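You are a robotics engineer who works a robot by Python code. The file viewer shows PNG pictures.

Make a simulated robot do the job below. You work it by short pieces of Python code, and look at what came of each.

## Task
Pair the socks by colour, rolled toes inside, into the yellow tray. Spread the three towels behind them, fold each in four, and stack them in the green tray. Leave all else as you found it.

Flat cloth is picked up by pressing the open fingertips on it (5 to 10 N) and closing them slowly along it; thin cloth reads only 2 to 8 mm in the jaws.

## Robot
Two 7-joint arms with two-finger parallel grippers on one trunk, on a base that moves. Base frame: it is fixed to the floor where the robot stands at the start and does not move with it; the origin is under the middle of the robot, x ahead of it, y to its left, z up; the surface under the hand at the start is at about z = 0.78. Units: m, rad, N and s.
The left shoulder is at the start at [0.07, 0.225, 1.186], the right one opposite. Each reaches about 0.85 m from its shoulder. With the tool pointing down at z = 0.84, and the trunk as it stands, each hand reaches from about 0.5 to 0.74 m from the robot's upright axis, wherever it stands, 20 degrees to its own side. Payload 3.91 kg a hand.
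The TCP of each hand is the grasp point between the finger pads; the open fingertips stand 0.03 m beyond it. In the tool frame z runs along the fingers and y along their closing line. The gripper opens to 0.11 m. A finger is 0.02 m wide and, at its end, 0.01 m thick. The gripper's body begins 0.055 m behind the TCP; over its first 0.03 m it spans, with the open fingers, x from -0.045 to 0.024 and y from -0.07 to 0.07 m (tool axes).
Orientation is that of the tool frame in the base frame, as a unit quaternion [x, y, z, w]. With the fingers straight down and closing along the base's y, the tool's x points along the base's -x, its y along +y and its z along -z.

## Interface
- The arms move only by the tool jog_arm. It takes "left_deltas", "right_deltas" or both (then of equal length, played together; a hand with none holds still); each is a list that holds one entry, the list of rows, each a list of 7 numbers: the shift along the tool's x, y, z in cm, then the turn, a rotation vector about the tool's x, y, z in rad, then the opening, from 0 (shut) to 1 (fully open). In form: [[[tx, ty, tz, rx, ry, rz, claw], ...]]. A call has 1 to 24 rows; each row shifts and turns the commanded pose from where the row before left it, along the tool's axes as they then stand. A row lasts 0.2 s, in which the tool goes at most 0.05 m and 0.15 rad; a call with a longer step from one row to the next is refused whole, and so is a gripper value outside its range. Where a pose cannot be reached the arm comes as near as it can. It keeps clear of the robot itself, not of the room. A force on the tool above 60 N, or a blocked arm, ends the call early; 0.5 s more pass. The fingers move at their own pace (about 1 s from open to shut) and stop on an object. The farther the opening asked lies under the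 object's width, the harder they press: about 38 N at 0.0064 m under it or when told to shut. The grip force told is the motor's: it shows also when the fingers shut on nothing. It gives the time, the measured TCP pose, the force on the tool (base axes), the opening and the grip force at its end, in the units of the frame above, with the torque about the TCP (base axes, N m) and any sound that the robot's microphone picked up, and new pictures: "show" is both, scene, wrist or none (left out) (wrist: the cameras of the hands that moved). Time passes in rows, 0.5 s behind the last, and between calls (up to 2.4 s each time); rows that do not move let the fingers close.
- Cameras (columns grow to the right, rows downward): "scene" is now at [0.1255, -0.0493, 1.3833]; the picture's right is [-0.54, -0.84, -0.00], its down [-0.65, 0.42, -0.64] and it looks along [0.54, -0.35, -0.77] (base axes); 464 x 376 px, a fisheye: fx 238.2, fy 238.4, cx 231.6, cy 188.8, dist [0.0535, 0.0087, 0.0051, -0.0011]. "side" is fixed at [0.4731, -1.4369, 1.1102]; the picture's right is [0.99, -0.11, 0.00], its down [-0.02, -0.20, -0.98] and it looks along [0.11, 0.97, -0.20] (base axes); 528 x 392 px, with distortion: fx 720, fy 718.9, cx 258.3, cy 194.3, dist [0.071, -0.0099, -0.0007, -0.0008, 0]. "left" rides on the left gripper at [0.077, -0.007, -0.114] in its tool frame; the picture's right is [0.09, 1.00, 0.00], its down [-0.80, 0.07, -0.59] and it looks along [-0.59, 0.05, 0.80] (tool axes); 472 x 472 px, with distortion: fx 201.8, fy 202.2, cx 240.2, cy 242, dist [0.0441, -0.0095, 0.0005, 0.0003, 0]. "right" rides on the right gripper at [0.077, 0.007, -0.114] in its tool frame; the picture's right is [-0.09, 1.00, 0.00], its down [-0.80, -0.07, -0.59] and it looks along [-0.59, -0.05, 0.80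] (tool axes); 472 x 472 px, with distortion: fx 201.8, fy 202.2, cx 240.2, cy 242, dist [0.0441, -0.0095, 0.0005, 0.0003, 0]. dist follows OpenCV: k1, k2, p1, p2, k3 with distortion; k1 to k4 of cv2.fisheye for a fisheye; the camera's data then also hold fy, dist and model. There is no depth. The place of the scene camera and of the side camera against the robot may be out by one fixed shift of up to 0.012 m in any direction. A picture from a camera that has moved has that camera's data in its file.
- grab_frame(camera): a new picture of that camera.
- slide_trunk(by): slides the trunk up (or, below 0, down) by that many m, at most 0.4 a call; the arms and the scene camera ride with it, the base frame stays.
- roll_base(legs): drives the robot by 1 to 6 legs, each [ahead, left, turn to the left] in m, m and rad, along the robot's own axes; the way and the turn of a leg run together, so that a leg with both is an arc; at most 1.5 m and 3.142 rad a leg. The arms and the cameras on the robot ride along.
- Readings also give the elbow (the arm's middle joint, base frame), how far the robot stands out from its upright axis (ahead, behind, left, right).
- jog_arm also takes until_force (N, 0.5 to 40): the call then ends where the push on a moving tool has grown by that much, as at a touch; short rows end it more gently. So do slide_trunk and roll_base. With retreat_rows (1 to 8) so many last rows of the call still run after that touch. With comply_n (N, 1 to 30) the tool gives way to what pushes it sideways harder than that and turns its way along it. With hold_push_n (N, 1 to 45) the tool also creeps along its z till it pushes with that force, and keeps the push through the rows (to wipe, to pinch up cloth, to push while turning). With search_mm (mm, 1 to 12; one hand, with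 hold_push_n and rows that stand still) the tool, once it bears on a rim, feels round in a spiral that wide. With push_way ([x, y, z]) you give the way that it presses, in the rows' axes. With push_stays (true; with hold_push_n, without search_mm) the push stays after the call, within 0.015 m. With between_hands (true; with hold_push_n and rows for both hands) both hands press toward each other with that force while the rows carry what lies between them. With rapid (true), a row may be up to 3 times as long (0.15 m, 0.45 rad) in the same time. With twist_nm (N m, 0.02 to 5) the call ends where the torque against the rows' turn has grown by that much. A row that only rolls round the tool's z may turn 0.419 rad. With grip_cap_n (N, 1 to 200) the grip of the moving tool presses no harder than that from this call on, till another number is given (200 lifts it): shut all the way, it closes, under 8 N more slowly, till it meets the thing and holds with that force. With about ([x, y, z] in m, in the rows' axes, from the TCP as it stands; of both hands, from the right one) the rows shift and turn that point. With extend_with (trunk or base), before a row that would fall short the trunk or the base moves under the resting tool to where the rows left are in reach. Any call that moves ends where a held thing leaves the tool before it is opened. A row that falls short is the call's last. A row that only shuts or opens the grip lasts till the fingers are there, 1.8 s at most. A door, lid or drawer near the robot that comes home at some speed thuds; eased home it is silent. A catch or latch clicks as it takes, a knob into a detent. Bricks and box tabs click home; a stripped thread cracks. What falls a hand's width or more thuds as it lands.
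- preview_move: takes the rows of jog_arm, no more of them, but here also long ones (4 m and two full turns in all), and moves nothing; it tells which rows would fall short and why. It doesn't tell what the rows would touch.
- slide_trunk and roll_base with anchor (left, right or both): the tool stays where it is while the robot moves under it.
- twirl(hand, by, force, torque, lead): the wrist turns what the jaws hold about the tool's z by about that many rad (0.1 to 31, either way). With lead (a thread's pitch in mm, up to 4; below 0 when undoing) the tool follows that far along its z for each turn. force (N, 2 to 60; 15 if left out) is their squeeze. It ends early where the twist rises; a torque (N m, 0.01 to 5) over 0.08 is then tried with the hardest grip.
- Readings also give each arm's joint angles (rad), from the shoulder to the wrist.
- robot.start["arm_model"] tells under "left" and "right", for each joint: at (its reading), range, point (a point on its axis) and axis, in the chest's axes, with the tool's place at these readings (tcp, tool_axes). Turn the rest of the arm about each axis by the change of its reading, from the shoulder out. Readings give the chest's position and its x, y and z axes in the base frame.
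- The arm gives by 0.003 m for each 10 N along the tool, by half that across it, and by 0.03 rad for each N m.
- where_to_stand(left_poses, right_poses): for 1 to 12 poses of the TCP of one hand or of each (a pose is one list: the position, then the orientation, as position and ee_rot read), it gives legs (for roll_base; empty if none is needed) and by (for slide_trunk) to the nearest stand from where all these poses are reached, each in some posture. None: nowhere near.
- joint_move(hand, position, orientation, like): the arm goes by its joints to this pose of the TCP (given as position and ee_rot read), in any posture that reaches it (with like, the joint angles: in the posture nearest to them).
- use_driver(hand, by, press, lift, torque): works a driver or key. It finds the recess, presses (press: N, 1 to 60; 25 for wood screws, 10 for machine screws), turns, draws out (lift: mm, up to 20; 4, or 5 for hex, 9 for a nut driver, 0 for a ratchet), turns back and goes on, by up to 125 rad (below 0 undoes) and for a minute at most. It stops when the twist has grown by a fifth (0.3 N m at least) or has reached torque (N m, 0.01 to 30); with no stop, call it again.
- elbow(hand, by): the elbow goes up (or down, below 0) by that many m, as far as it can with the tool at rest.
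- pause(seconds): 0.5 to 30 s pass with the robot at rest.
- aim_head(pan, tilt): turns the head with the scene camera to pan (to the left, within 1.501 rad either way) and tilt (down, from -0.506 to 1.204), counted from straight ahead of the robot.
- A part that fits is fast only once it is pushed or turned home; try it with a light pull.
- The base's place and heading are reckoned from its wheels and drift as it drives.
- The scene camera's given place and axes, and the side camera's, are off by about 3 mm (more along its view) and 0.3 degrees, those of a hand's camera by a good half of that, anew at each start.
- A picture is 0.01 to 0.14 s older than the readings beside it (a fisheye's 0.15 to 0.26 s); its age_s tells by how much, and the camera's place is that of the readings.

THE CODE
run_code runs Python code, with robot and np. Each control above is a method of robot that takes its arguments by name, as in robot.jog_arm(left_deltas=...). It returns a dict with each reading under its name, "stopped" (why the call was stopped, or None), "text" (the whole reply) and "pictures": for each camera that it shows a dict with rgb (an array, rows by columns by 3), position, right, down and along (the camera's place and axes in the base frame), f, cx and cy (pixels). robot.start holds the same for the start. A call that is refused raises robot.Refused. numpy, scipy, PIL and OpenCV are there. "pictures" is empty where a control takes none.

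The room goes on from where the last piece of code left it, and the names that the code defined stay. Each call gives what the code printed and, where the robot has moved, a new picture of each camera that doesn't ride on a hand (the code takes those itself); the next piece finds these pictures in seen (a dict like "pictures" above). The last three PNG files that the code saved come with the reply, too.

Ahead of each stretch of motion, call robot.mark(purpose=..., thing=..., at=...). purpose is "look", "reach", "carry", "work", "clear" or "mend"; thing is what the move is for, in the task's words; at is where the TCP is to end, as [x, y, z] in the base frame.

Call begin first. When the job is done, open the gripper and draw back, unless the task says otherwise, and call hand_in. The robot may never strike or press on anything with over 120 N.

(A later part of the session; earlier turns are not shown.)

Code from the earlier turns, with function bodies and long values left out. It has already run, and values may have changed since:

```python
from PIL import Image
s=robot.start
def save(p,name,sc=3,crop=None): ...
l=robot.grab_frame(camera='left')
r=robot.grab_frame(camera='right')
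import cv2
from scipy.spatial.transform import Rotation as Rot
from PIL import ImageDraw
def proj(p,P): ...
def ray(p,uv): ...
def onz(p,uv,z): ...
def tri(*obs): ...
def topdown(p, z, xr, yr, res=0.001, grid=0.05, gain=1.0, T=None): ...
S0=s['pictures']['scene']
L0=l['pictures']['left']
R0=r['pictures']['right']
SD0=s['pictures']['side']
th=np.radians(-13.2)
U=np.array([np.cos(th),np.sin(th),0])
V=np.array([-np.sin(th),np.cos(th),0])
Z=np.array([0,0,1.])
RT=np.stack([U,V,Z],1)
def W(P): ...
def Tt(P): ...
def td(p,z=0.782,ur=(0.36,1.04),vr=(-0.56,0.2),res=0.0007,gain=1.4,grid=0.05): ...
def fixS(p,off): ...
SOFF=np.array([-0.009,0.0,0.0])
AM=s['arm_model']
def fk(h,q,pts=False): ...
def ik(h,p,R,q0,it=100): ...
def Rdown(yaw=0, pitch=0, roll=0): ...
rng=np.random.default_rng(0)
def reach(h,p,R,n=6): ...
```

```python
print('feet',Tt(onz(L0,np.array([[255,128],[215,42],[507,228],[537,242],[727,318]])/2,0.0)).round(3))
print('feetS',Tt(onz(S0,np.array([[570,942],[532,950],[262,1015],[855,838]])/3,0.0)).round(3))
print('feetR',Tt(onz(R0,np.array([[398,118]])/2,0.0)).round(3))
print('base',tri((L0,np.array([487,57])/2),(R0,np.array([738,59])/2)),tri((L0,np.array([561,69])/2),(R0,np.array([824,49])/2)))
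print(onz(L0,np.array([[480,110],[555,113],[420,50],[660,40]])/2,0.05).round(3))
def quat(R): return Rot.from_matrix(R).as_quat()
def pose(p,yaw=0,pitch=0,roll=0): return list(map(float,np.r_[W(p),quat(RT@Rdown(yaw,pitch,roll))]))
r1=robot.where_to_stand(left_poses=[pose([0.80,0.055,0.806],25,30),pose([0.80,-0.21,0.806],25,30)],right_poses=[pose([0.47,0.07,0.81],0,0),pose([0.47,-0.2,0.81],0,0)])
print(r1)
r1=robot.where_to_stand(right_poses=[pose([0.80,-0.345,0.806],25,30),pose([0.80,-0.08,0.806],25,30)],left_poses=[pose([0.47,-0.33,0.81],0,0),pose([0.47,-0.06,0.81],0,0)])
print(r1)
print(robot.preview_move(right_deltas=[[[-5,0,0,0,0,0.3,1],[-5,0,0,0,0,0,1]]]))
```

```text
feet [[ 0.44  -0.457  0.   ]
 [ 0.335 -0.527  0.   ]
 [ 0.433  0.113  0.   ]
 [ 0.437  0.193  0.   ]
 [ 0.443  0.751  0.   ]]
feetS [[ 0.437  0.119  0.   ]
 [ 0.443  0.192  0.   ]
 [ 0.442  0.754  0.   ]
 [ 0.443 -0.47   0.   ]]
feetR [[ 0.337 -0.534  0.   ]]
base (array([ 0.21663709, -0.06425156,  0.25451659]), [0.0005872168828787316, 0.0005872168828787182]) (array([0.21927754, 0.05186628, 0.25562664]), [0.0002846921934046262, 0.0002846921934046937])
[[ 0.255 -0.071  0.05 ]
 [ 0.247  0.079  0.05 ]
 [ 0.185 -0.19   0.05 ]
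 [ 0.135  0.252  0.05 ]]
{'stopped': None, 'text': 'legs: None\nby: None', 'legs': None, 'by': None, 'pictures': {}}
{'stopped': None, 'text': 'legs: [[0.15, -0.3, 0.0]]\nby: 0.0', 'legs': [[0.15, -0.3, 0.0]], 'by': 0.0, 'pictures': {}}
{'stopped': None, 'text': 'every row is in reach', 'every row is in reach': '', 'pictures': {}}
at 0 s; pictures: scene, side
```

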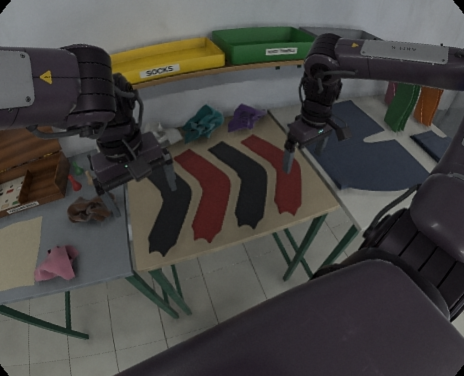

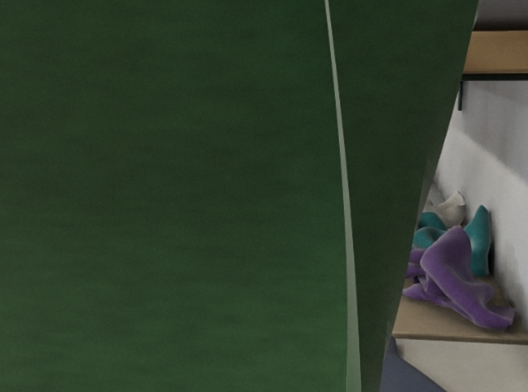

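```python
def ikall(h,p,R,n=25):
    rg=np.array(AM[h]['range']);out=[]
    for k in range(n):
        q0=rng.uniform(rg[:,0],rg[:,1]); q0[3]=1.3;q0[4]*=0.5;q0[5]*=0.5
        q,e=ik(h,p,R,q0,60)
        if e<1e-3:
            m=np.min(np.minimum(q-rg[:,0],rg[:,1]-q)); out.append((m,q))
    out.sort(key=lambda a:-a[0]); return out
def test(h,p,ori,st,n=20):
    pc=np.array(p)-np.array([st[0],st[1],1.186+st[2]])
    o=ikall(h,pc,Rdown(*ori),n)
    if not o: return None
    q=o[0][1]; return round(o[0][0],2),q.round(2),(fk(h,q,True)[2][3]+[st[0],st[1],1.186+st[2]]).round(2),len(o)
for st in [(0.13,-0.14,0),(0.13,-0.14,-0.06)]:
    print(st)
    for h,p,o in [('left',[0.80,0.055,0.806],(25,30)),('left',[0.80,-0.21,0.806],(25,30)),('left',[0.80,-0.21,0.806],(0,35)),('right',[0.47,0.07,0.81],(-30,0)),('right',[0.47,0.07,0.81],(60,0)),('right',[0.47,0.07,0.81],(60,25)),('right',[0.47,-0.2,0.81],(60,25)),
                  ('right',[0.80,-0.345,0.806],(25,30)),('right',[0.80,-0.08,0.806],(25,30)),('left',[0.47,-0.33,0.81],(-120,0)),('left',[0.47,-0.33,0.81],(-120,20)),('left',[0.47,-0.06,0.81],(-120,20)),
                  ('left',[0.93,0.0,0.84],(0,50)),('right',[0.93,-0.2,0.84],(0,50)),('left',[0.88,-0.0,1.16],(0,30)),('right',[0.88,-0.4,1.16],(0,40))]:
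        print(h,p,o,test(h,p,o,st))
```

```text
(0.13, -0.14, 0)
left [0.8, 0.055, 0.806] (25, 30) (np.float64(0.69), array([ 0.7 ,  0.29, -0.57,  1.16, -0.59, -1.25,  1.45]), array([0.4 , 0.16, 0.97]), 11)
left [0.8, -0.21, 0.806] (25, 30) (np.float64(0.03), array([ 1.03, -0.37, -0.86,  0.39, -0.16, -1.18,  1.42]), array([ 0.44, -0.04,  1.06]), 10)
left [0.8, -0.21, 0.806] (0, 35) (np.float64(0.29), array([ 1.03, -0.11, -1.15,  0.74, -0.59, -0.94,  1.62]), array([0.45, 0.04, 1.04]), 8)
right [0.47, 0.07, 0.81] (-30, 0) None
right [0.47, 0.07, 0.81] (60, 0) None
right [0.47, 0.07, 0.81] (60, 25) (np.float64(0.24), array([ 1.41, -0.16, -1.88,  1.58, -0.92, -0.42,  2.16]), array([ 0.48, -0.29,  1.13]), 7)
right [0.47, -0.2, 0.81] (60, 25) (np.float64(0.31), array([ 0.7 ,  0.87, -1.2 ,  2.2 , -1.09, -0.63,  1.45]), array([ 0.34, -0.58,  1.03]), 9)
right [0.8, -0.345, 0.806] (25, 30) (np.float64(0.65), array([ 1.19,  0.65, -1.43,  1.13, -0.82, -0.2 ,  1.46]), array([ 0.43, -0.53,  1.1 ]), 9)
right [0.8, -0.08, 0.806] (25, 30) (np.float64(0.39), array([ 1.14, -0.01, -1.26,  0.73, -0.83, -0.53,  1.47]), array([ 0.47, -0.34,  1.07]), 7)
left [0.47, -0.33, 0.81] (-120, 0) (np.float64(0.04), array([ 0.37, -0.36, -1.15,  1.32,  0.74, -1.87, -1.64]), array([ 0.3 , -0.04,  0.93]), 6)
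left [0.47, -0.33, 0.81] (-120, 20) (np.float64(0.27), array([ 1.28, -0.13, -1.68,  1.33, -1.16, -0.05,  0.89]), array([0.48, 0.03, 1.1 ]), 5)
left [0.47, -0.06, 0.81] (-120, 20) (np.float64(0.49), array([ 1.5 ,  0.72, -1.95,  2.01, -0.98,  0.04,  0.71]), array([0.43, 0.27, 1.16]), 6)
left [0.93, 0.0, 0.84] (0, 50) (np.float64(0.6), array([ 1.12,  0.2 , -1.2 ,  0.64, -0.35, -0.52,  1.37]), array([0.47, 0.13, 1.06]), 13)
right [0.93, -0.2, 0.84] (0, 50) (np.float64(0.38), array([ 1.15, -0.02, -1.2 ,  0.44, -0.29, -0.54,  1.34]), array([ 0.47, -0.34,  1.07]), 7)
left [0.88, -0.0, 1.16] (0, 30) (np.float64(0.33), array([ 1.4 , -0.07,  0.01,  0.75, -0.78, -1.65,  0.82]), array([0.49, 0.07, 1.15]), 8)
right [0.88, -0.4, 1.16] (0, 40) (np.float64(0.41), array([ 1.16,  0.02,  0.01,  1.14,  0.35, -1.6 , -0.37]), array([ 0.48, -0.37,  1.09]), 9)
(0.13, -0.14, -0.06)
left [0.8, 0.055, 0.806] (25, 30) (np.float64(0.62), array([ 0.74,  0.26, -0.43,  1.23, -0.84, -1.39,  1.57]), array([0.41, 0.16, 0.92]), 9)
left [0.8, -0.21, 0.806] (25, 30) (np.float64(0.11), array([ 1.05, -0.3 , -0.82,  0.61, -0.39, -1.35,  1.58]), array([ 0.45, -0.01,  1.  ]), 9)
left [0.8, -0.21, 0.806] (0, 35) (np.float64(0.32), array([ 1.11, -0.08, -1.09,  0.84, -0.82, -1.  ,  1.78]), array([0.47, 0.04, 1.  ]), 12)
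right [0.47, 0.07, 0.81] (-30, 0) None
right [0.47, 0.07, 0.81] (60, 0) None
right [0.47, 0.07, 0.81] (60, 25) (np.float64(0.25), array([ 1.53, -0.15, -1.79,  1.66, -1.03, -0.35,  2.27]), array([ 0.49, -0.3 ,  1.11]), 7)
right [0.47, -0.2, 0.81] (60, 25) (np.float64(0.19), array([ 1.11,  0.89, -1.41,  2.32, -1.16, -0.47,  1.76]), array([ 0.38, -0.58,  1.04]), 13)
right [0.8, -0.345, 0.806] (25, 30) (np.float64(0.63), array([ 1.44,  0.7 , -1.68,  1.25, -0.84, -0.09,  1.66]), array([ 0.44, -0.54,  1.1 ]), 10)
right [0.8, -0.08, 0.806] (25, 30) (np.float64(0.43), array([ 1.3 ,  0.03, -1.38,  0.84, -0.97, -0.45,  1.7 ]), array([ 0.49, -0.35,  1.05]), 12)
left [0.47, -0.33, 0.81] (-120, 0) None
left [0.47, -0.33, 0.81] (-120, 20) (np.float64(0.27), array([ 1.53, -0.13, -1.75,  1.46, -1.09,  0.15,  1.08]), array([0.49, 0.03, 1.11]), 7)
left [0.47, -0.06, 0.81] (-120, 20) (np.float64(0.18), array([ 2.05,  0.56, -2.38,  2.15, -0.63,  0.27,  0.97]), array([0.43, 0.24, 1.23]), 2)
left [0.93, 0.0, 0.84] (0, 50) (np.float64(0.69), array([ 1.26,  0.29, -1.33,  0.79, -0.52, -0.54,  1.61]), array([0.48, 0.15, 1.04]), 7)
right [0.93, -0.2, 0.84] (0, 50) (np.float64(0.49), array([ 1.25,  0.09, -1.29,  0.64, -0.48, -0.61,  1.56]), array([ 0.48, -0.37,  1.04]), 12)
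left [0.88, -0.0, 1.16] (0, 30) (np.float64(0.32), array([ 1.71, -0.03, -0.05,  0.36, -0.98, -1.53,  1.02]), array([0.49, 0.08, 1.19]), 2)
right [0.88, -0.4, 1.16] (0, 40) (np.float64(0.4), array([ 1.41,  0.11,  0.16,  0.87, -0.94, -1.6 ,  0.75]), array([ 0.49, -0.4 ,  1.1 ]), 12)
at 0 s; pictures: none, as the robot has not moved
```

```python
ST=dict(s); LOG=[]
def upd(r,show=True):
    global ST
    for k,v in r.items():
        if k not in('pictures','text'): ST[k]=v
    LOG.append({k:v for k,v in r.items() if k!='pictures'})
    if show: brief(r)
    return r
def cur(h): return Tt(np.array(ST[h+'_position'])), RT.T@Rot.from_quat(ST[h+'_ee_rot']).as_matrix()
def brief(r):
    print('t',r.get('t'),'stopped',r.get('stopped'))
    for h in('left','right'):
        p,R=cur(h)
        print(' ',h,p.round(4),'z',R[:,2].round(2),'y',R[:,1].round(2),'F',Tt(ST[h+'_contact_force']).round(1),'w',ST[h+'_gripper_width'],'g',ST[h+'_gripper_force'],'q',ST[h+'_joint angles'],'el',Tt(ST[h+'_elbow']).round(2))
    known=('left_','right_','t:','trunk travel','robot x','stands out','chest','head pan')
    ex=[ln for ln in r['text'].split('\n') if not ln.startswith(known)]
    if ex: print('  ',ex)
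def mark(purpose,thing,p): robot.mark(purpose=purpose,thing=thing,at=[float(x) for x in W(p)])
def drive_to(u,v,head):
    x,y,a=ST['robot x, y, heading'];g=W([u,v,0]);d=Rot.from_euler('z',-a).apply([g[0]-x,g[1]-y,0])[:2];t=th+np.radians(head)-a
    if abs(t)>1e-4:
        M=np.array([[np.sin(t),-(1-np.cos(t))],[1-np.cos(t),np.sin(t)]])/t; d=np.linalg.solve(M,d)
    return [[float(d[0]),float(d[1]),float(t)]]
mark('reach','socks',[0.585,-0.205,1.048])
r=upd(robot.roll_base(legs=drive_to(0.145,-0.15,0)))
r=upd(robot.aim_head(pan=0.0,tilt=0.92))
print(r['text'])
def grab(c): return robot.grab_frame(camera=c)['pictures'][c]
S1=grab('scene');L1=grab('left');R1=grab('right')
save(S1,'a.png',2.5);td(L1).save('b.png');td(S1).save('c.png')
```

```text
t 2.2 stopped None
  left [ 0.5863 -0.2029  1.0474] z [-0.  0. -1.] y [0. 1. 0.] F [-2.8  0.9  0.9] w 0.11 g 0.2 q [2.592, -0.143, -2.347, 1.702, -0.475, 0.89, -2.763] el [0.38 0.02 1.43]
  right [ 0.5364 -0.5962  0.9813] z [-0.  0. -1.] y [0. 1. 0.] F [ 2.2 -0.3 -0.6] w 0.11 g 0.0 q [-0.14, 2.087, -0.035, 1.934, -1.199, 0.407, 2.04] el [ 0.26 -0.63  1.33]
t 3.6 stopped None
  left [ 0.5863 -0.2027  1.0475] z [-0.  0. -1.] y [0. 1. 0.] F [-1.6  1.7  1.1] w 0.11 g 0.2 q [2.59, -0.143, -2.347, 1.7, -0.475, 0.89, -2.763] el [0.38 0.02 1.43]
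  right [ 0.5366 -0.596   0.9815] z [-0.  0. -1.] y [0. 1. 0.] F [ 1.6 -1.  -0.4] w 0.11 g 0.1 q [-0.141, 2.087, -0.035, 1.932, -1.199, 0.407, 2.04] el [ 0.26 -0.63  1.33]
t: 3.6
left_position: [0.5245, -0.3312, 1.0475]
left_ee_rot: [0.116, 0.993, 0.001, -0.001]
left_contact_force: [-1.2, 2.0, 1.1]
left_ft_torque: [-0.23, -0.23, 0.08]
left_gripper_width: 0.11
left_gripper_force: 0.2
left_joint angles: [2.59, -0.143, -2.347, 1.7, -0.475, 0.89, -2.763]
left_elbow: [0.377, -0.067, 1.43]
right_position: [0.3863, -0.7028, 0.9815]
right_ee_rot: [0.117, 0.993, 0.001, -0.001]
right_contact_force: [1.3, -1.3, -0.4]
right_ft_torque: [0.42, 0.41, 0.03]
right_gripper_width: 0.11
right_gripper_force: 0.1
right_joint angles: [-0.141, 2.087, -0.035, 1.932, -1.199, 0.407, 2.04]
right_elbow: [0.104, -0.675, 1.329]
trunk travel left (down, up): [-0.681, 0.259]
robot x, y, heading: [0.1061, -0.1763, -0.229]
stands out: [0.49, 0.26, 0.28, 0.56]
chest position: [0.1115, -0.1798, 1.186]
chest axes: [[0.9732, -0.2301, -0.0033], [0.2301, 0.9732, 0.0023], [0.0027, -0.003, 1.0]]
head pan, tilt: [0.0, 0.92]
at 4 s; pictures: scene, side, a.png, b.png, c.png
```

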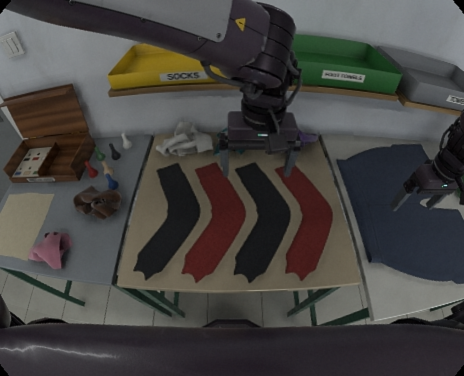

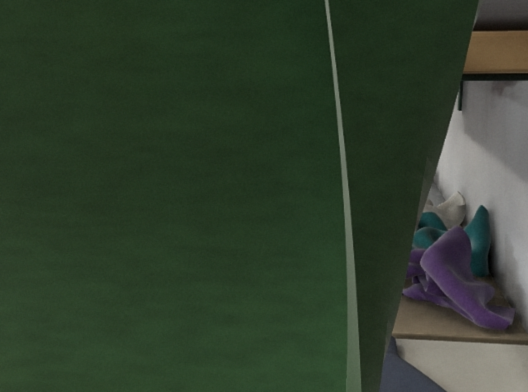

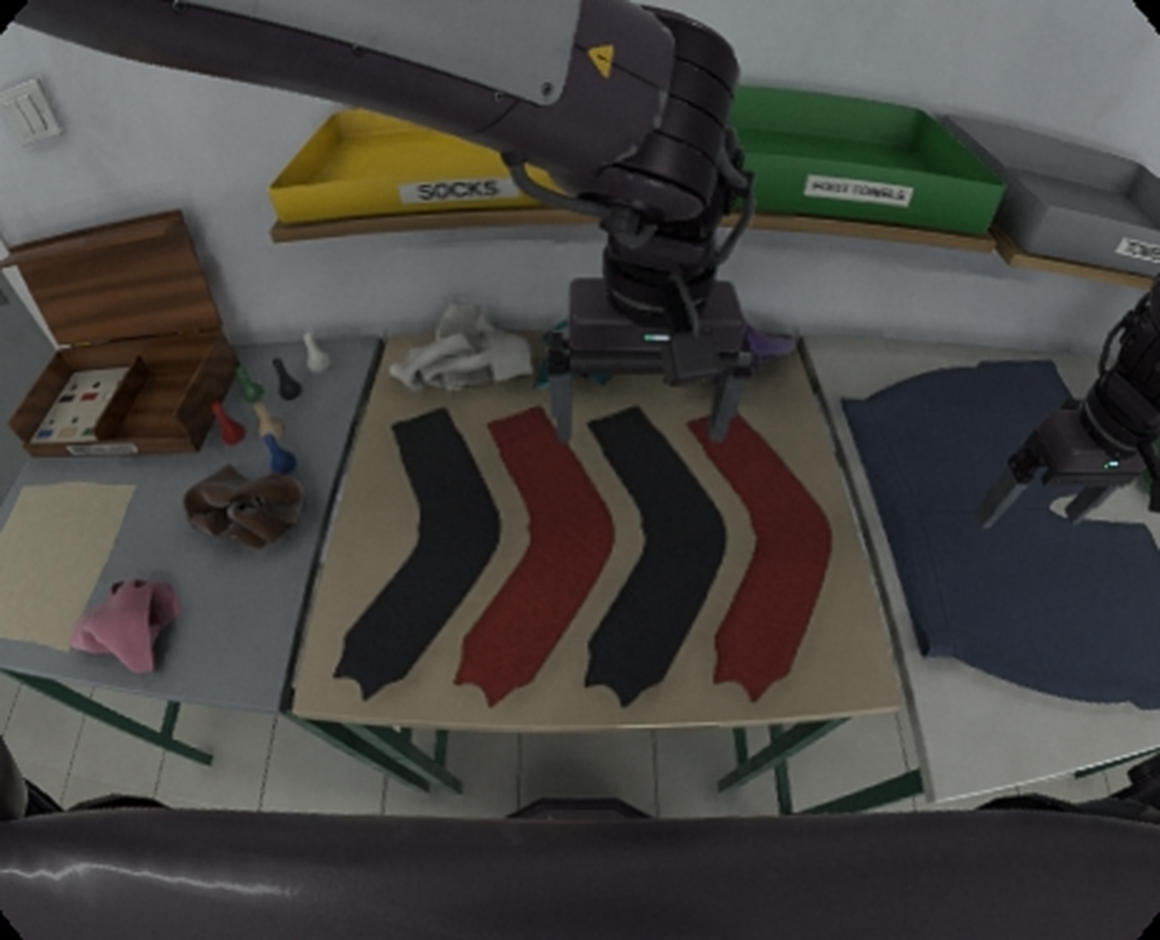

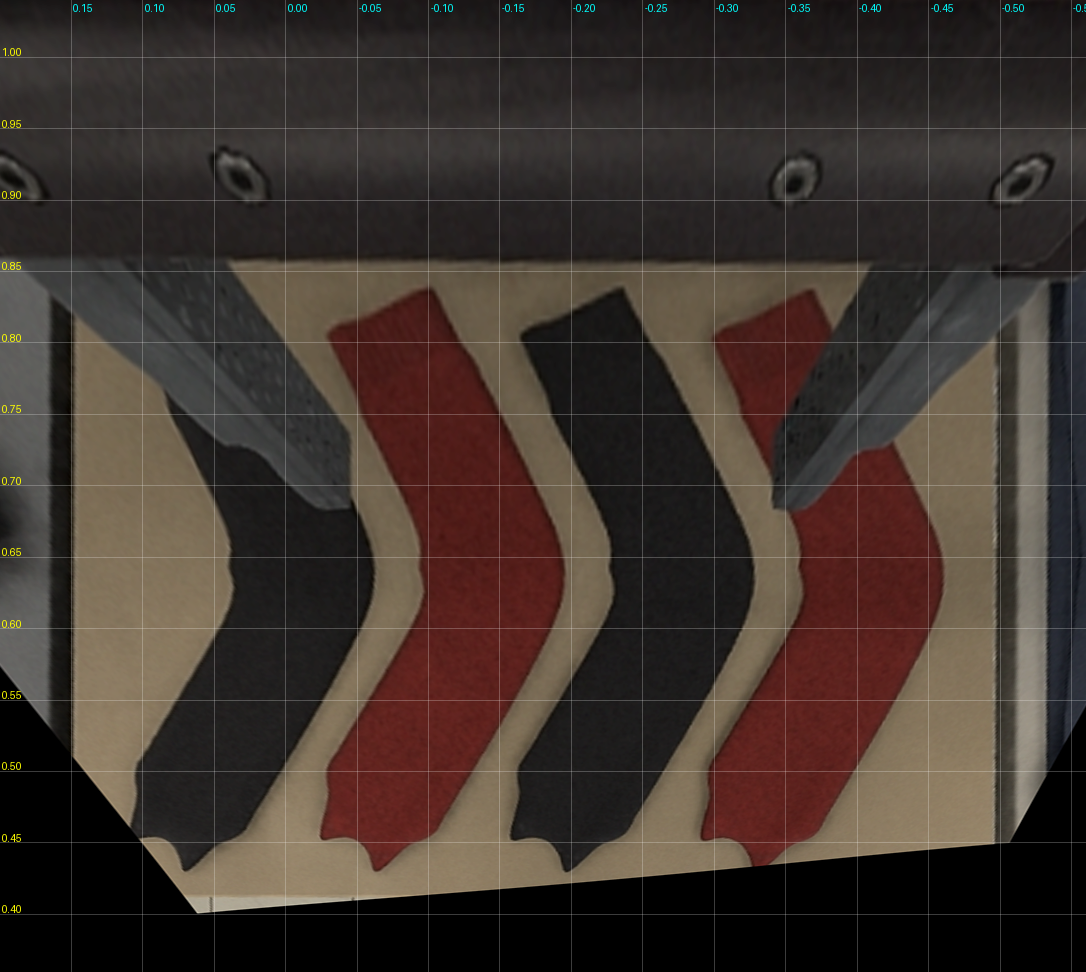

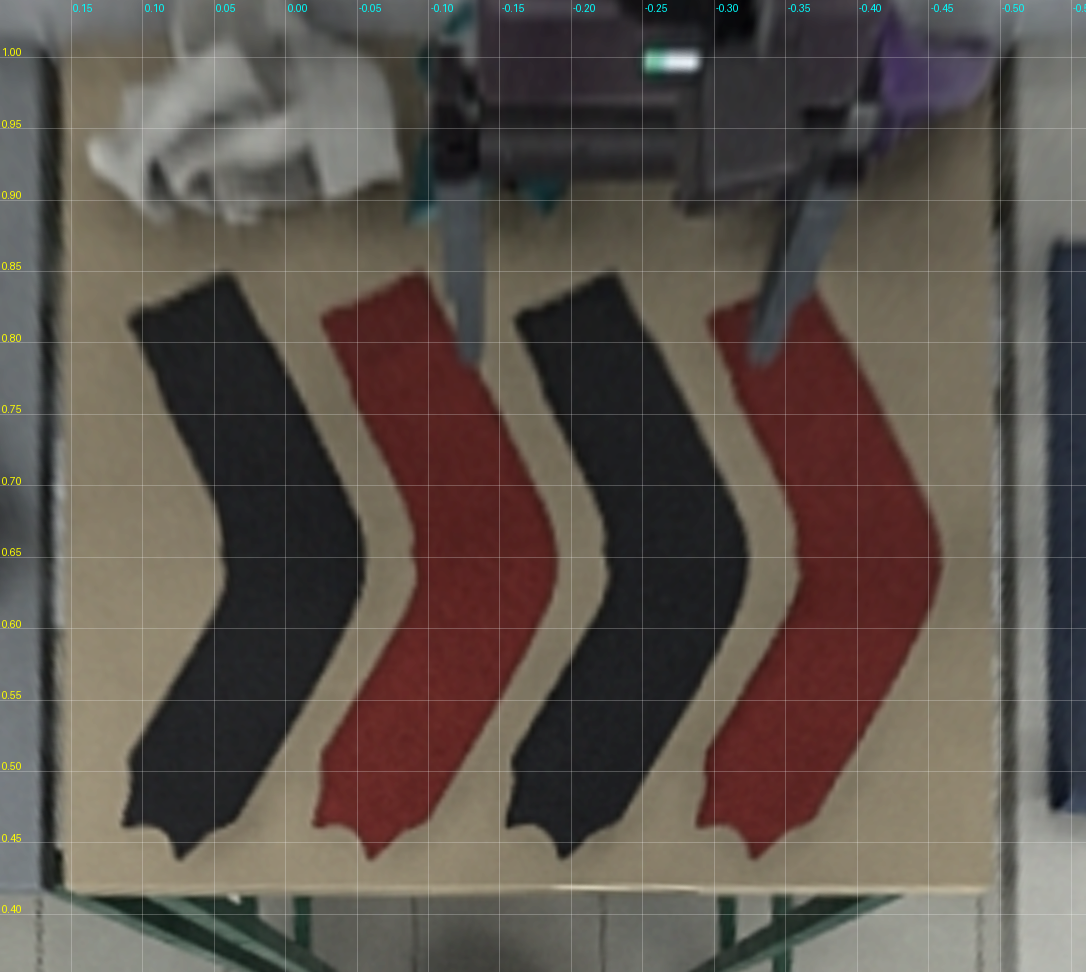

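```python
SOFFb=np.array([-0.010,-0.006,0.0])  # table frame
def sc(p): return fixS(p,W(SOFFb))
S0c=fixS(S0,np.array([-0.010,-0.004,0.0]));S1c=sc(S1)
save(S0,'a.png',6,(110,15,330,100))
save(S1,'b.png',5,(100,20,410,115))
for nm,a,b in [('green back right top',(877/3,82/3),(917/2.5,108/2.5)),('socks label TL',(100+240/6,10+372/6),(399/2.5,184/2.5)),('socks label BL',(100+245/6,10+410/6),(402/2.5,203/2.5)),('green label TL',(100+995/6,10+233/6),(808/2.5,175/2.5)),('green label BR',(100+1180/6,10+262/6),(908/2.5,206/2.5))]:
    X,e=tri((S0c,a),(S1c,b));print(nm,Tt(X).round(3),np.round(e,4))
print(Tt(S1c['position']))
```

```text
green back right top [ 0.864 -0.506  1.207] [0.0052 0.0052]
socks label TL [0.759 0.    1.153] [0.0013 0.0013]
socks label BL [0.761 0.002 1.133] [0.0007 0.0007]
green label TL [ 0.754 -0.357  1.167] [0.0011 0.0011]
green label BR [ 0.76  -0.469  1.144] [0.0024 0.0024]
[ 0.27186982 -0.15630603  1.3796    ]
at 4 s; pictures: a.png, b.png
```

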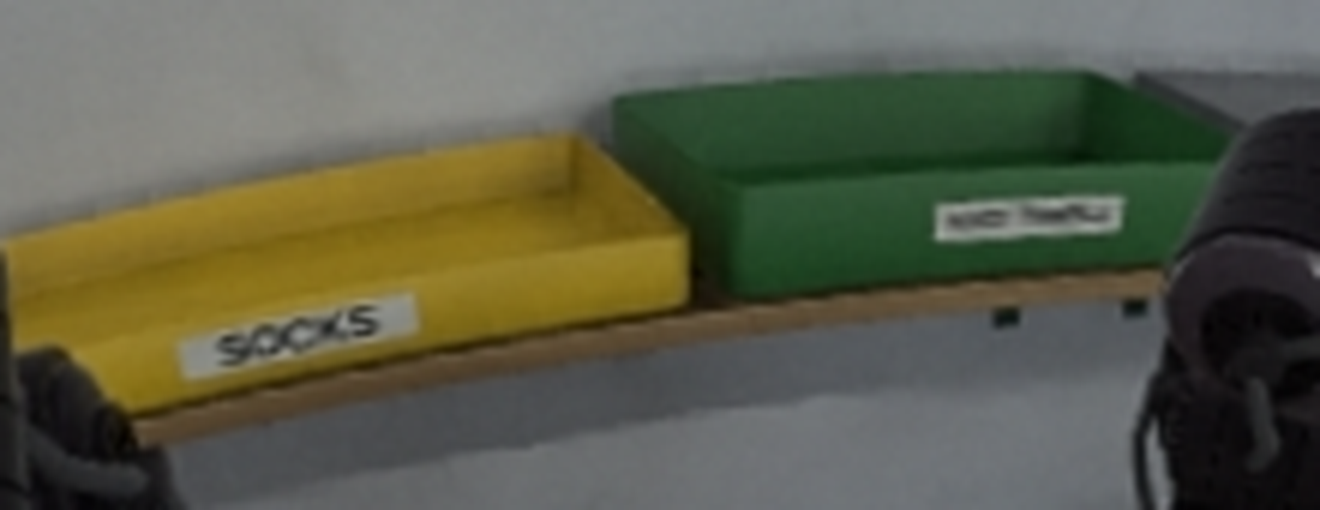

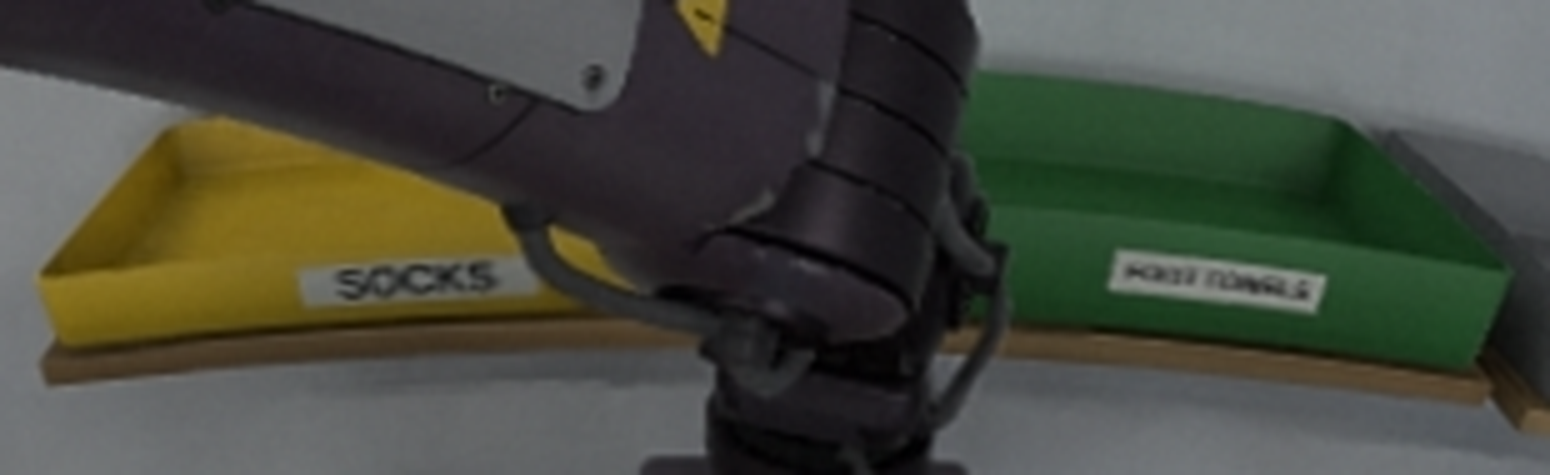

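```python
def onu(p,uv,u):
    D=Tt(ray(p,uv));o=Tt(p['position']);return o+D*((u-o[0])/D[:,0])[:,None]
f1=lambda x,y:(100+x/5,20+y/5); f0=lambda x,y:(110+x/6,15+y/6)
print('yellow FL top,bottom',onu(S1c,[f1(38,275),f1(58,345)],0.76).round(3),'shelf',onu(S1c,[f1(42,362),f1(48,385),f1(1485,380),f1(1485,405)],0.752).round(3))
print('yellow FR',onu(S0c,[f0(690,232),f0(688,303)],0.76).round(3),'green FL',onu(S0c,[f0(735,188),f0(738,297)],0.76).round(3),'green FR',onu(S1c,[f1(1510,267),f1(1473,370)],0.76).round(3))
print('yellow back',Tt(onz(S0c,[f0(575,133)],1.163)).round(3),Tt(onz(S1c,[f1(168,128)],1.163)).round(3))
print('green back',Tt(onz(S0c,[f0(613,98),f0(1088,71)],1.185)).round(3),Tt(onz(S1c,[f1(1345,120)],1.185)).round(3))
print('brackets',onu(S0c,[f0(1005,325),f0(1135,315)],1.005).round(3))

BOXES={'shelf':([0.748,-1.3,1.098],[1.02,0.19,1.128]),'wall':([1.01,-2,0],[1.2,2,2.5]),'table':([0.41,-1.3,0.6],[1.02,1.0,0.78]),
 'yfront':([0.755,-0.2,1.12],[0.765,0.18,1.165]),'gfront':([0.755,-0.62,1.12],[0.765,-0.21,1.188]),'gleft':([0.755,-0.225,1.12],[1.0,-0.215,1.188]),'gright':([0.755,-0.63,1.12],[1.0,-0.6,1.188]),'yleft':([0.755,0.165,1.12],[1.0,0.18,1.165])}
def chest():
    a=ST['robot x, y, heading'][2]
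    return Tt(np.array(ST['chest position'])), RT.T@Rot.from_euler('z',a).as_matrix()
def toolpts(p,R):
    L=[(x,y,z,0.0) for x in(-0.045,0.024) for y in(-0.07,0,0.07) for z in(-0.055,-0.085,-0.11)]+[(0.077,0,-0.114,0.028),(0,0,-0.135,0.045),(0,0,-0.19,0.052)]
    L=np.array(L);return p+L[:,:3]@R.T,L[:,3]
def armpts(h,q):
    c,Rc=chest();t,Rt,P,A=fk(h,q,True);t=c+Rc@t;Rt=Rc@Rt;P=c+P@Rc.T
    X,r=toolpts(t,Rt)
    F=np.array([P[3]+(P[4]-P[3])*k for k in np.linspace(0,1,6)]+[P[1]+(P[3]-P[1])*k for k in (0.4,0.7)])
    return np.vstack([X,F]),np.r_[r,np.full(len(F),0.052)],t,Rt
def boxd(X,r):
    o={}
    for k,(a,b) in BOXES.items():
        d=np.linalg.norm(np.maximum(0,np.maximum(np.array(a)-X,X-np.array(b))),axis=1)-r;o[k]=round(float(d.min()),3)
    return o
def ikT(h,p,R,q0,it=100):
    c,Rc=chest();return ik(h,Rc.T@(np.array(p)-c),Rc.T@R,q0,it)
def Q(h): return np.array(ST[h+'_joint angles'])
def jpath(h,q1,n=9):
    q0=Q(h)
    for k in np.linspace(0,1,n):
        X,r,t,Rt=armpts(h,q0+(q1-q0)*k);d=boxd(X,r);m=min(d,key=d.get);print(t.round(3),Rt[:,2].round(2),m,d[m])
ql,e=ikT('left',[0.735,0.04,0.88],Rdown(0,35),[1.1,0.6,-1.4,1.3,-0.8,-0.2,1.46]);print(ql.round(2),e);jpath('left',ql)
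qr,e=ikT('right',[0.47,0.03,0.88],Rdown(60,30),[1.41,-0.1,-1.88,1.58,-0.92,-0.42,2.16]);print(qr.round(2),e);jpath('right',qr)
```

```text
yellow FL top,bottom [[0.76  0.125 1.164]
 [0.76  0.127 1.127]] shelf [[ 0.752  0.134  1.123]
 [ 0.752  0.135  1.11 ]
 [ 0.752 -0.571  1.127]
 [ 0.752 -0.578  1.113]]
yellow FR [[ 0.76  -0.235  1.161]
 [ 0.76  -0.233  1.125]] green FL [[ 0.76  -0.257  1.18 ]
 [ 0.76  -0.259  1.125]] green FR [[ 0.76  -0.562  1.186]
 [ 0.76  -0.567  1.128]]
yellow back [[ 0.952 -0.231  1.163]] [[0.953 0.125 1.163]]
green back [[ 0.935 -0.249  1.185]
 [ 0.942 -0.557  1.185]] [[ 0.954 -0.563  1.185]]
brackets [[ 1.005 -0.555  0.983]
 [ 1.005 -0.668  0.982]]
[ 1.12  0.82 -1.25  1.73 -1.08 -0.72  2.17] 8.680512605500112e-06
[ 0.583 -0.199  1.051] [ 0. -0. -1.] shelf 0.12
[ 0.584 -0.238  1.031] [ 0.01 -0.2  -0.98] shelf 0.087
[ 0.594 -0.263  1.023] [ 0.05 -0.37 -0.93] shelf 0.08
[ 0.617 -0.269  1.019] [ 0.12 -0.49 -0.86] shelf 0.07
[ 0.65  -0.253  1.01 ] [ 0.23 -0.55 -0.8 ] shelf 0.024
[ 0.688 -0.212  0.991] [ 0.36 -0.52 -0.77] shelf 0.017
[ 0.72  -0.147  0.96 ] [ 0.48 -0.41 -0.77] shelf 0.025
[ 0.738 -0.061  0.921] [ 0.56 -0.24 -0.8 ] shelf 0.048
[0.735 0.04  0.88 ] [ 0.57 -0.   -0.82] shelf 0.079
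[ 1.51 -0.02 -1.77  1.88 -1.01 -0.49  2.3 ] 0.00017256784490583745
[ 0.535 -0.593  0.986] [ 0.01 -0.   -1.  ] shelf 0.167
[ 0.532 -0.582  0.931] [ 0.08  0.16 -0.98] shelf 0.178
[ 0.546 -0.521  0.877] [ 0.13  0.31 -0.94] table 0.124
[ 0.571 -0.421  0.845] [ 0.14  0.45 -0.88] table 0.079
[ 0.587 -0.299  0.842] [ 0.12  0.55 -0.83] table 0.066
[ 0.582 -0.177  0.86 ] [ 0.09  0.59 -0.8 ] table 0.081
[ 0.551 -0.074  0.882] [ 0.07  0.57 -0.82] table 0.106
[ 0.506 -0.004  0.891] [ 0.12  0.51 -0.85] table 0.127
[0.47 0.03 0.88] [ 0.25  0.43 -0.87] table 0.132
at 4 s; pictures: none, as the robot has not moved
```

```python
BOXES.update({'shelf':([0.748,-1.3,1.10],[1.02,0.14,1.128]),'yfront':([0.755,-0.237,1.12],[0.765,0.128,1.165]),'gfront':([0.755,-0.567,1.12],[0.765,-0.253,1.188]),'gleft':([0.755,-0.26,1.12],[0.96,-0.25,1.188]),'gright':([0.755,-0.57,1.12],[0.96,-0.56,1.188]),'yleft':([0.755,0.12,1.12],[0.96,0.13,1.165]),'yright':([0.755,-0.238,1.12],[0.96,-0.23,1.165]),'gback':([0.945,-0.567,1.12],[0.96,-0.253,1.188]),'yback':([0.945,-0.237,1.12],[0.96,0.128,1.165])})
from scipy.spatial.transform import Slerp
def A3(*a): return np.array(a,float)
def tip2tcp(p,R): # p: the lowest point of the fingertips (mid between the fingers)
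    sx=-np.sign(R[2,0])*0.01*min(1,abs(R[2,0])/0.1)
    return np.array(p,float)-0.03*R[:,2]-sx*R[:,0]
def seg(p0,R0,c0,p1,R1,c1,n):
    rv=Rot.from_matrix(R0.T@R1).as_rotvec()
    return [(p0+(p1-p0)*k/n,R0@Rot.from_rotvec(rv*k/n).as_matrix(),c0+(c1-c0)*k/n) for k in range(1,n+1)]
CL={'left':1.0,'right':1.0}
def plan(ways,step=0.035,rstep=0.13,start=None):
    # ways: list of dicts {hand:(p,R,claw), 'n':rows or 'step':..}
    hands=[h for h in('left','right') if any(h in w for w in ways)]
    st={h:(start[h] if start else (*cur(h),CL[h])) for h in hands};out={h:[st[h]] for h in hands}
    for w in ways:
        tg={};n=1
        for h in hands:
            t=w.get(h,(None,None,None));t=tuple(st[h][i] if t[i] is None else t[i] for i in range(3));t=(np.array(t[0],float),t[1],t[2]);tg[h]=t
            n=max(n,int(np.ceil(np.linalg.norm(t[0]-st[h][0])/w.get('step',step)-1e-6)),int(np.ceil(Rot.from_matrix(st[h][1].T@t[1]).magnitude()/rstep-1e-6)))
        n=max(n,w.get('n',1))
        for h in hands: out[h]+=seg(*st[h],*tg[h],n);st[h]=tg[h]
    return out
def rows(path):
    o=[]
    for (p0,R0,_),(p1,R1,c) in zip(path[:-1],path[1:]):
        o.append([float(x) for x in np.r_[R0.T@(p1-p0)*100,Rot.from_matrix(R0.T@R1).as_rotvec(),np.clip(c,0,1)]])
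    return o
def check(pl,q0=None,verbose=False):
    for h,path in pl.items():
        q=Q(h) if not q0 else np.array(q0[h]);rg=np.array(AM[h]['range']);worst={};em=0;mm=(9,0)
        for p,R,c in path[1:]:
            q,e=ikT(h,p,R,q);X,r,_,_=armpts(h,q);d=boxd(X,r);em=max(em,e)
            m=np.minimum(q-rg[:,0],rg[:,1]-q);mm=min(mm,(round(float(m.min()),2),int(m.argmin())+1))
            for k in d: worst[k]=min(worst.get(k,9),d[k])
            if verbose: print(p.round(3),q.round(2),round(e,4))
        print(h,len(path)-1,'rows ikerr',round(em,4),'margin',mm,'qend',q.round(2),{k:v for k,v in worst.items() if v<0.05})
def preview(pl):
    kw={}
    for h,path in pl.items():
        if len(path)>25:
            idx=np.unique(np.round(np.linspace(0,len(path)-1,25)).astype(int));path=[path[i] for i in idx]
        kw[h+'_deltas']=[rows(path)]
    t=robot.preview_move(**kw)['text'];print('preview:',t);return t
def run(pl,show='none',quiet=False,**kw):
    R={h:rows(p) for h,p in pl.items()};n=len(next(iter(R.values())));k=int(np.ceil(n/24));m=int(np.ceil(n/k))
    for i in range(0,n,m):
        r=robot.jog_arm(**{h+'_deltas':[R[h][i:i+m]] for h in R},show=show,**kw)
        upd(r,False)
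        for h in R: CL[h]=R[h][min(i+m,n)-1][6]
        if r['stopped']: break
    if not quiet or r['stopped']: brief(r)
    return r
def go(ways,step=0.035,rstep=0.13,**kw): return run(plan(ways,step,rstep),**kw)
def jmove(h,p,R,like):
    return upd(robot.joint_move(hand=h,position=[float(x) for x in W(p)],orientation=[float(x) for x in quat(RT@R)],like=[float(x) for x in like]))
RLc=Rdown(8,35);RRt=Rdown(60,30)
for tgt in ([0.66,-0.2,0.90],[0.64,-0.15,0.92]):
    ql,e=ikT('left',tgt,RLc,[1.1,0.4,-1.4,1.3,-0.8,-0.2,1.46]);print(ql.round(2),e);jpath('left',ql)
for v in(-0.21,0.058):
    q,e=ikT('left',tip2tcp([0.799,v,0.783],RLc),RLc,ql);print(q.round(2),e,boxd(*armpts('left',q)[:2]))
```

```text
[ 1.35  0.1  -1.53  1.49 -1.44 -0.81  2.97] 0.026404400905216587
[ 0.583 -0.199  1.051] [ 0. -0. -1.] shelf 0.12
[ 0.594 -0.232  1.022] [ 0.08 -0.1  -0.99] shelf 0.079
[ 0.605 -0.256  0.999] [ 0.16 -0.18 -0.97] shelf 0.087
[ 0.617 -0.272  0.981] [ 0.24 -0.23 -0.94] shelf 0.081
[ 0.629 -0.278  0.965] [ 0.32 -0.24 -0.91] shelf 0.055
[ 0.643 -0.272  0.949] [ 0.4  -0.22 -0.89] shelf 0.081
[ 0.656 -0.257  0.932] [ 0.47 -0.17 -0.86] shelf 0.088
[ 0.667 -0.232  0.913] [ 0.53 -0.09 -0.84] shelf 0.09
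[ 0.675 -0.2    0.891] [ 0.57  0.01 -0.82] shelf 0.116
[ 1.38  0.32 -1.52  1.75 -1.44 -0.76  2.97] 0.03963714588897628
[ 0.583 -0.199  1.051] [ 0. -0. -1.] shelf 0.12
[ 0.587 -0.223  1.021] [ 0.06 -0.1  -0.99] shelf 0.085
[ 0.593 -0.24   0.998] [ 0.12 -0.18 -0.98] shelf 0.096
[ 0.6   -0.248  0.98 ] [ 0.19 -0.23 -0.95] shelf 0.091
[ 0.61  -0.246  0.965] [ 0.27 -0.25 -0.93] shelf 0.067
[ 0.622 -0.235  0.952] [ 0.35 -0.24 -0.91] shelf 0.092
[ 0.636 -0.214  0.938] [ 0.43 -0.2  -0.88] shelf 0.099
[ 0.649 -0.183  0.924] [ 0.5  -0.13 -0.85] shelf 0.096
[ 0.66  -0.145  0.908] [ 0.57 -0.04 -0.82] shelf 0.132
[ 1.29 -0.14 -1.66  0.78 -0.98 -0.67  2.47] 7.411172782199665e-06 {'shelf': 0.044, 'wall': 0.205, 'table': 0.055, 'yfront': 0.063, 'gfront': 0.075, 'gleft': 0.074, 'gright': 0.321, 'yleft': 0.215, 'yright': 0.067, 'gback': 0.236, 'yback': 0.231}
[ 1.28  0.67 -1.64  1.4  -0.82 -0.61  2.23] 0.00016751611742108402 {'shelf': 0.055, 'wall': 0.205, 'table': 0.055, 'yfront': 0.073, 'gfront': 0.287, 'gleft': 0.284, 'gright': 0.572, 'yleft': 0.081, 'yright': 0.267, 'gback': 0.349, 'yback': 0.242}
at 4 s; pictures: none, as the robot has not moved
```

```python
def ik(h,p,R,q0,it=100,ns=25):
    rg=np.array(AM[h]['range']);q=np.array(q0,float)
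    for k in range(it):
        t,Rt,P,A=fk(h,q,True)
        e=np.r_[p-t,0.25*Rot.from_matrix(R@Rt.T).as_rotvec()]
        if np.linalg.norm(e)<3e-4 and k>=ns: break
        J=np.vstack([np.cross(A,t-P).T,0.25*A.T])
        act=np.ones(7)
        for _ in range(3):
            Ja=J*act;dq=Ja.T@np.linalg.solve(Ja@Ja.T+1e-4*np.eye(6),e)
            b=((q<=rg[:,0]+0.031)&(dq<0))|((q>=rg[:,1]-0.031)&(dq>0))
            if not b.any(): break
            act[b]=0
        if k<ns:
            nv=np.linalg.svd(J)[2][-1];g=1/(q-rg[:,0]+0.05)**2-1/(rg[:,1]-q+0.05)**2
            dq=dq+nv*np.clip(0.03*(nv@g),-0.04,0.04)
        dq*=min(1,0.3/(np.abs(dq).max()+1e-9));q=np.clip(q+dq,rg[:,0]+0.03,rg[:,1]-0.03)
    return q,np.linalg.norm(e)
def best(h,p,R,n=14):
    c,Rc=chest();o=ikall(h,Rc.T@(np.array(p)-c),Rc.T@R,n);res=[]
    for m,q in o:
        if all(np.abs(q-x).max()>0.5 for _,x in res): res.append((m,q))
    return res
def pb(h,p,R):
    c,Rc=chest()
    for m,q in best(h,p,R): print('  ',h,np.round(p,2),round(m,2),q.round(2),'el',(c+Rc@fk(h,q,True)[2][3]).round(2))
for p in ([0.68,-0.2,0.90],[0.785,-0.21,0.813],[0.785,0.058,0.813],[0.74,-0.1,0.96]):
    for o in ((8,35),(-10,30)):
        print(o);pb('left',p,Rdown(*o))
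```

```text
(8, 35)
   left [ 0.68 -0.2   0.9 ] 0.34 [ 0.62  0.07 -1.01  1.65  0.14 -1.67  0.98] el [0.4  0.08 0.95]
(-10, 30)
   left [ 0.68 -0.2   0.9 ] 0.38 [ 0.46 -0.02 -0.79  1.69  0.24 -1.6   0.39] el [0.36 0.06 0.92]
   left [ 0.68 -0.2   0.9 ] 0.24 [ 1.56  0.15 -1.72  1.55 -1.23 -0.5   2.74] el [0.51 0.11 1.18]
   left [ 0.68 -0.2   0.9 ] 0.06 [ 0.6  -0.12 -0.99  1.5   1.41 -1.62 -0.57] el [0.39 0.02 0.95]
(8, 35)
   left [ 0.78 -0.21  0.81] 0.35 [ 0.99 -0.05 -1.15  0.93 -0.72 -1.11  1.88] el [0.47 0.04 1.03]
   left [ 0.78 -0.21  0.81] 0.22 [ 0.67 -0.19 -0.85  1.01  0.39 -1.23  0.61] el [0.41 0.01 0.97]
   left [ 0.78 -0.21  0.81] 0.03 [ 0.61 -0.37 -0.64  0.91  0.79 -1.06  0.09] el [ 0.39 -0.04  0.97]
(-10, 30)
   left [ 0.78 -0.21  0.81] 0.4 [ 1.22  0.   -1.47  0.91 -0.93 -0.63  2.02] el [0.5  0.06 1.08]
   left [ 0.78 -0.21  0.81] 0.39 [ 0.89 -0.01 -0.93  0.98 -0.73 -1.04  1.42] el [0.46 0.06 1.01]
   left [ 0.78 -0.21  0.81] 0.31 [ 0.69 -0.09 -0.71  1.07 -0.31 -1.19  0.85] el [0.42 0.04 0.97]
   left [ 0.78 -0.21  0.81] 0.19 [ 0.59 -0.21 -0.6   1.08  0.16 -1.21  0.31] el [0.39 0.01 0.95]
(8, 35)
   left [0.78 0.06 0.81] 0.72 [ 0.4   0.32 -0.35  1.48 -0.41 -1.18  0.9 ] el [0.35 0.17 0.93]
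   left [0.78 0.06 0.81] 0.66 [ 0.69  0.58 -0.76  1.43 -0.8  -0.98  1.62] el [0.39 0.23 0.99]
   left [0.78 0.06 0.81] 0.64 [ 1.25  0.69 -1.6   1.42 -0.82 -0.63  2.22] el [0.45 0.25 1.11]
   left [0.78 0.06 0.81] 0.54 [ 0.32  0.14 -0.23  1.5   0.04 -1.22  0.33] el [0.33 0.11 0.91]
   left [0.78 0.06 0.81] 0.29 [ 0.32 -0.11 -0.1   1.47  0.54 -1.15 -0.32] el [0.33 0.04 0.91]
(-10, 30)
   left [0.78 0.06 0.81] 0.7 [ 1.37  0.72 -1.74  1.39 -0.77 -0.33  1.96] el [0.45 0.26 1.13]
   left [0.78 0.06 0.81] 0.53 [ 0.52  0.36 -0.27  1.35 -0.94 -1.03  1.01] el [0.37 0.18 0.95]
   left [0.78 0.06 0.81] 0.52 [ 0.93  0.68 -1.05  1.35 -0.94 -0.6   1.61] el [0.42 0.25 1.05]
   left [0.78 0.06 0.81] 0.51 [ 0.39  0.11 -0.    1.42 -0.62 -1.23  0.46] el [0.35 0.11 0.92]
   left [0.78 0.06 0.81] 0.26 [ 0.36 -0.15  0.1   1.46  0.16 -1.3  -0.43] el [0.34 0.04 0.92]
(8, 35)
   left [ 0.74 -0.1   0.96] 0.32 [ 0.57  0.07 -0.56  1.71 -0.22 -1.69  0.89] el [0.39 0.09 0.94]
   left [ 0.74 -0.1   0.96] 0.32 [ 0.61  0.12 -0.71  1.71  0.3  -1.69  0.52] el [0.4  0.1  0.95]
   left [ 0.74 -0.1   0.96] 0.09 [ 1.68  0.31 -1.71  1.55 -1.34 -0.49  2.92] el [0.51 0.15 1.22]
   left [ 0.74 -0.1   0.96] 0.07 [ 2.24 -0.04 -2.47  1.66 -0.74  0.   -2.94] el [0.46 0.06 1.36]
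(-10, 30)
   left [ 0.74 -0.1   0.96] 0.29 [ 0.48 -0.11 -0.31  1.71 -0.26 -1.69  0.41] el [0.37 0.04 0.93]
   left [ 0.74 -0.1   0.96] 0.24 [ 1.64  0.43 -1.64  1.57 -1.23 -0.36  2.49] el [0.5  0.19 1.2 ]
   left [ 0.74 -0.1   0.96] 0.06 [ 0.74  0.03 -0.79  1.53  1.41 -1.81 -0.77] el [0.43 0.07 0.97]
at 4 s; pictures: none, as the robot has not moved
```

```python
RLc=Rdown(-3,32)
for seed in ([0.7,0.1,-1.0,1.6,-0.5,-1.45,1.3],[1.0,0.2,-1.3,1.6,-1.0,-1.1,2.0]):
    c,Rc=chest()
    ql,e=ik('left',Rc.T@(A3(0.70,-0.21,0.88)-c),Rc.T@RLc,seed,ns=0);print(ql.round(2),e,(c+Rc@fk('left',ql,True)[2][3]).round(2));jpath('left',ql)
pl=plan([{'right':([0.47,-0.23,0.87],RRt,0.35)}]);check(pl);preview(pl)
```

```text
[ 0.57 -0.01 -0.75  1.53 -0.55 -1.53  1.25] 0.00028476088048638156 [0.39 0.06 0.94]
[ 0.583 -0.199  1.051] [ 0. -0. -1.] shelf 0.12
[ 0.552 -0.299  1.006] [ 0.   -0.27 -0.96] shelf 0.127
[ 0.517 -0.388  1.005] [-0.   -0.55 -0.83] shelf 0.147
[ 0.506 -0.453  1.038] [ 0.06 -0.77 -0.63] shelf 0.175
[ 0.532 -0.481  1.078] [ 0.22 -0.87 -0.44] shelf 0.163
[ 0.592 -0.466  1.096] [ 0.45 -0.82 -0.35] shelf 0.112
[ 0.661 -0.409  1.067] [ 0.65 -0.64 -0.42] shelf 0.07
[ 0.707 -0.319  0.989] [ 0.7  -0.35 -0.62] shelf 0.03
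[ 0.7  -0.21  0.88] [ 0.53 -0.03 -0.85] shelf 0.108
[ 0.92  0.02 -0.95  1.34 -1.41 -1.24  2.28] 3.731323030525615e-05 [0.46 0.07 1.01]
[ 0.583 -0.199  1.051] [ 0. -0. -1.] shelf 0.12
[ 0.581 -0.268  1.018] [ 0.07 -0.18 -0.98] shelf 0.096
[ 0.579 -0.325  1.005] [ 0.14 -0.34 -0.93] shelf 0.104
[ 0.585 -0.365  1.006] [ 0.23 -0.46 -0.86] shelf 0.11
[ 0.605 -0.381  1.008] [ 0.33 -0.51 -0.79] shelf 0.085
[ 0.634 -0.371  1.002] [ 0.43 -0.49 -0.76] shelf 0.073
[ 0.667 -0.337  0.98 ] [ 0.52 -0.39 -0.76] shelf 0.066
[ 0.692 -0.281  0.938] [ 0.55 -0.23 -0.8 ] shelf 0.057
[ 0.7  -0.21  0.88] [ 0.53 -0.03 -0.85] shelf 0.068
right 12 rows ikerr 0.0003 margin (0.03, 4) qend [-1.03  2.43  0.52  2.46 -0.3  -0.38  1.82] {}
preview: every row is in reach
at 4 s; pictures: scene, side
```

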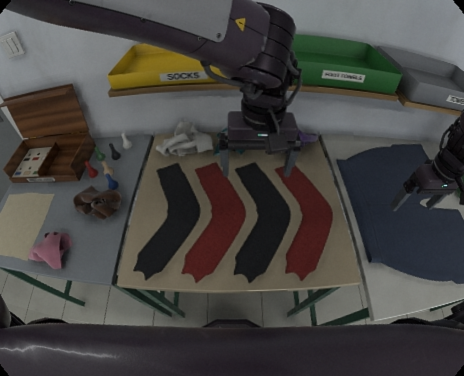

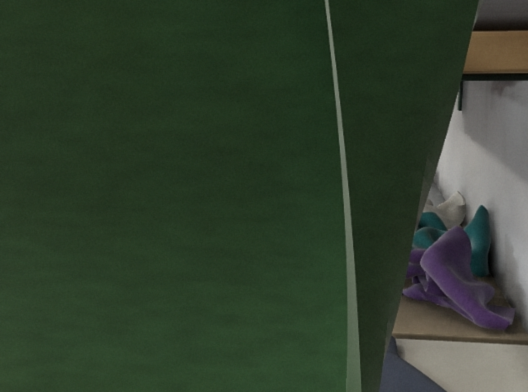

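```python
mark('reach','black sock',[0.70,-0.21,0.88])
r=jmove('left',[0.70,-0.21,0.88],RLc,[0.92,0.05,-1.05,1.4,-1.25,-1.24,2.15])
cuffB2=A3(0.789,-0.2145,0.783);toeB2=A3(0.4756,0.0695-0.268,0.783)
pL=tip2tcp(cuffB2,RLc);pR=tip2tcp(toeB2,RRt);print(pL,pR)
dv=A3(0,0.268,0)
ways=[{'right':(pR+[-0.01,-0.03,0.05],RRt,0.32),'left':(pL+[-0.02,0,0.03],RLc,0.4)},{'right':(pR,None,None),'left':(pL,None,None)},
 {'right':(pR+[-0.04,0.03,0.16],None,None),'left':(pL+[-0.04,0.03,0.16],None,None)},
 {'right':(pR+dv+[-0.04,-0.11,0.16],None,None),'left':(pL+dv+[-0.04,-0.11,0.16],None,None)},
 {'right':(pR+dv,None,None),'left':(pL+dv,None,None)}]
pl=plan(ways,step=0.05);check(pl);preview(pl)
pb('right',pR,RRt);pb('right',pR+dv,RRt)
```

```text
t 10.1 stopped None
  left [ 0.7    -0.2101  0.8797] z [ 0.53 -0.02 -0.85] y [0.05 1.   0.  ] F [-1.1  0.7 -0.3] w 0.11 g 0.0 q [0.846, -0.003, -0.855, 1.361, -1.422, -1.339, 2.213] el [0.45 0.06 1.  ]
  right [ 0.5367 -0.596   0.9815] z [-0.  0. -1.] y [0. 1. 0.] F [ 0.8  0.2 -0.4] w 0.11 g 0.1 q [-0.14, 2.086, -0.037, 1.932, -1.199, 0.405, 2.039] el [ 0.26 -0.63  1.33]
[ 0.78159307 -0.21411182  0.81374064] [ 0.47243013 -0.20399038  0.81398076]
left 22 rows ikerr 0.0 margin (0.3, 6) qend [ 0.36  0.17 -0.12  1.47 -0.49 -1.21  0.58] {'shelf': 0.025, 'yfront': 0.042, 'gfront': 0.047, 'gleft': 0.047}
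right 22 rows ikerr 0.2288 margin (0.03, 2) qend [-1.12  2.54  0.97  2.39 -0.46 -0.22  2.09] {}
preview: right hand would fall short: row 11, 13, 14, 15, 16, 17, 18, 19, 20, 21, 22 (row 11: joint 1, 2 at its end (1 is at the shoulder); short by 0.024 m and 0.0 rad; the last pose is in reach with the trunk moved by 0.05 m; with extend_with the robot looks for a place from which the rows are in reach)
   right [ 0.47 -0.2   0.81] 0.25 [ 0.15  0.76 -0.67  2.26 -1.15 -0.77  1.16] el [ 0.27 -0.57  0.97]
   right [ 0.47 -0.2   0.81] 0.23 [ 0.63  0.95 -1.21  2.28 -0.89 -0.65  1.33] el [ 0.33 -0.61  1.04]
   right [ 0.47 -0.2   0.81] 0.07 [-0.54 -0.33 -0.39  2.28  0.84 -1.5  -1.78] el [ 0.09 -0.27  0.94]
   right [0.47 0.06 0.81] 0.38 [ 0.77 -0.02 -1.37  1.63 -1.06 -0.96  1.58] el [ 0.43 -0.35  0.97]
   right [0.47 0.06 0.81] 0.34 [ 0.35 -0.06 -1.06  1.67 -0.85 -1.25  0.96] el [ 0.33 -0.34  0.91]
   right [0.47 0.06 0.81] 0.28 [ 0.06 -0.12 -1.03  1.73 -0.   -1.34 -0.01] el [ 0.25 -0.32  0.89]
   right [0.47 0.06 0.81] 0.15 [-0.07 -0.25 -1.05  1.7   0.64 -1.3  -0.7 ] el [ 0.21 -0.28  0.9 ]
at 10 s; pictures: scene, side
```

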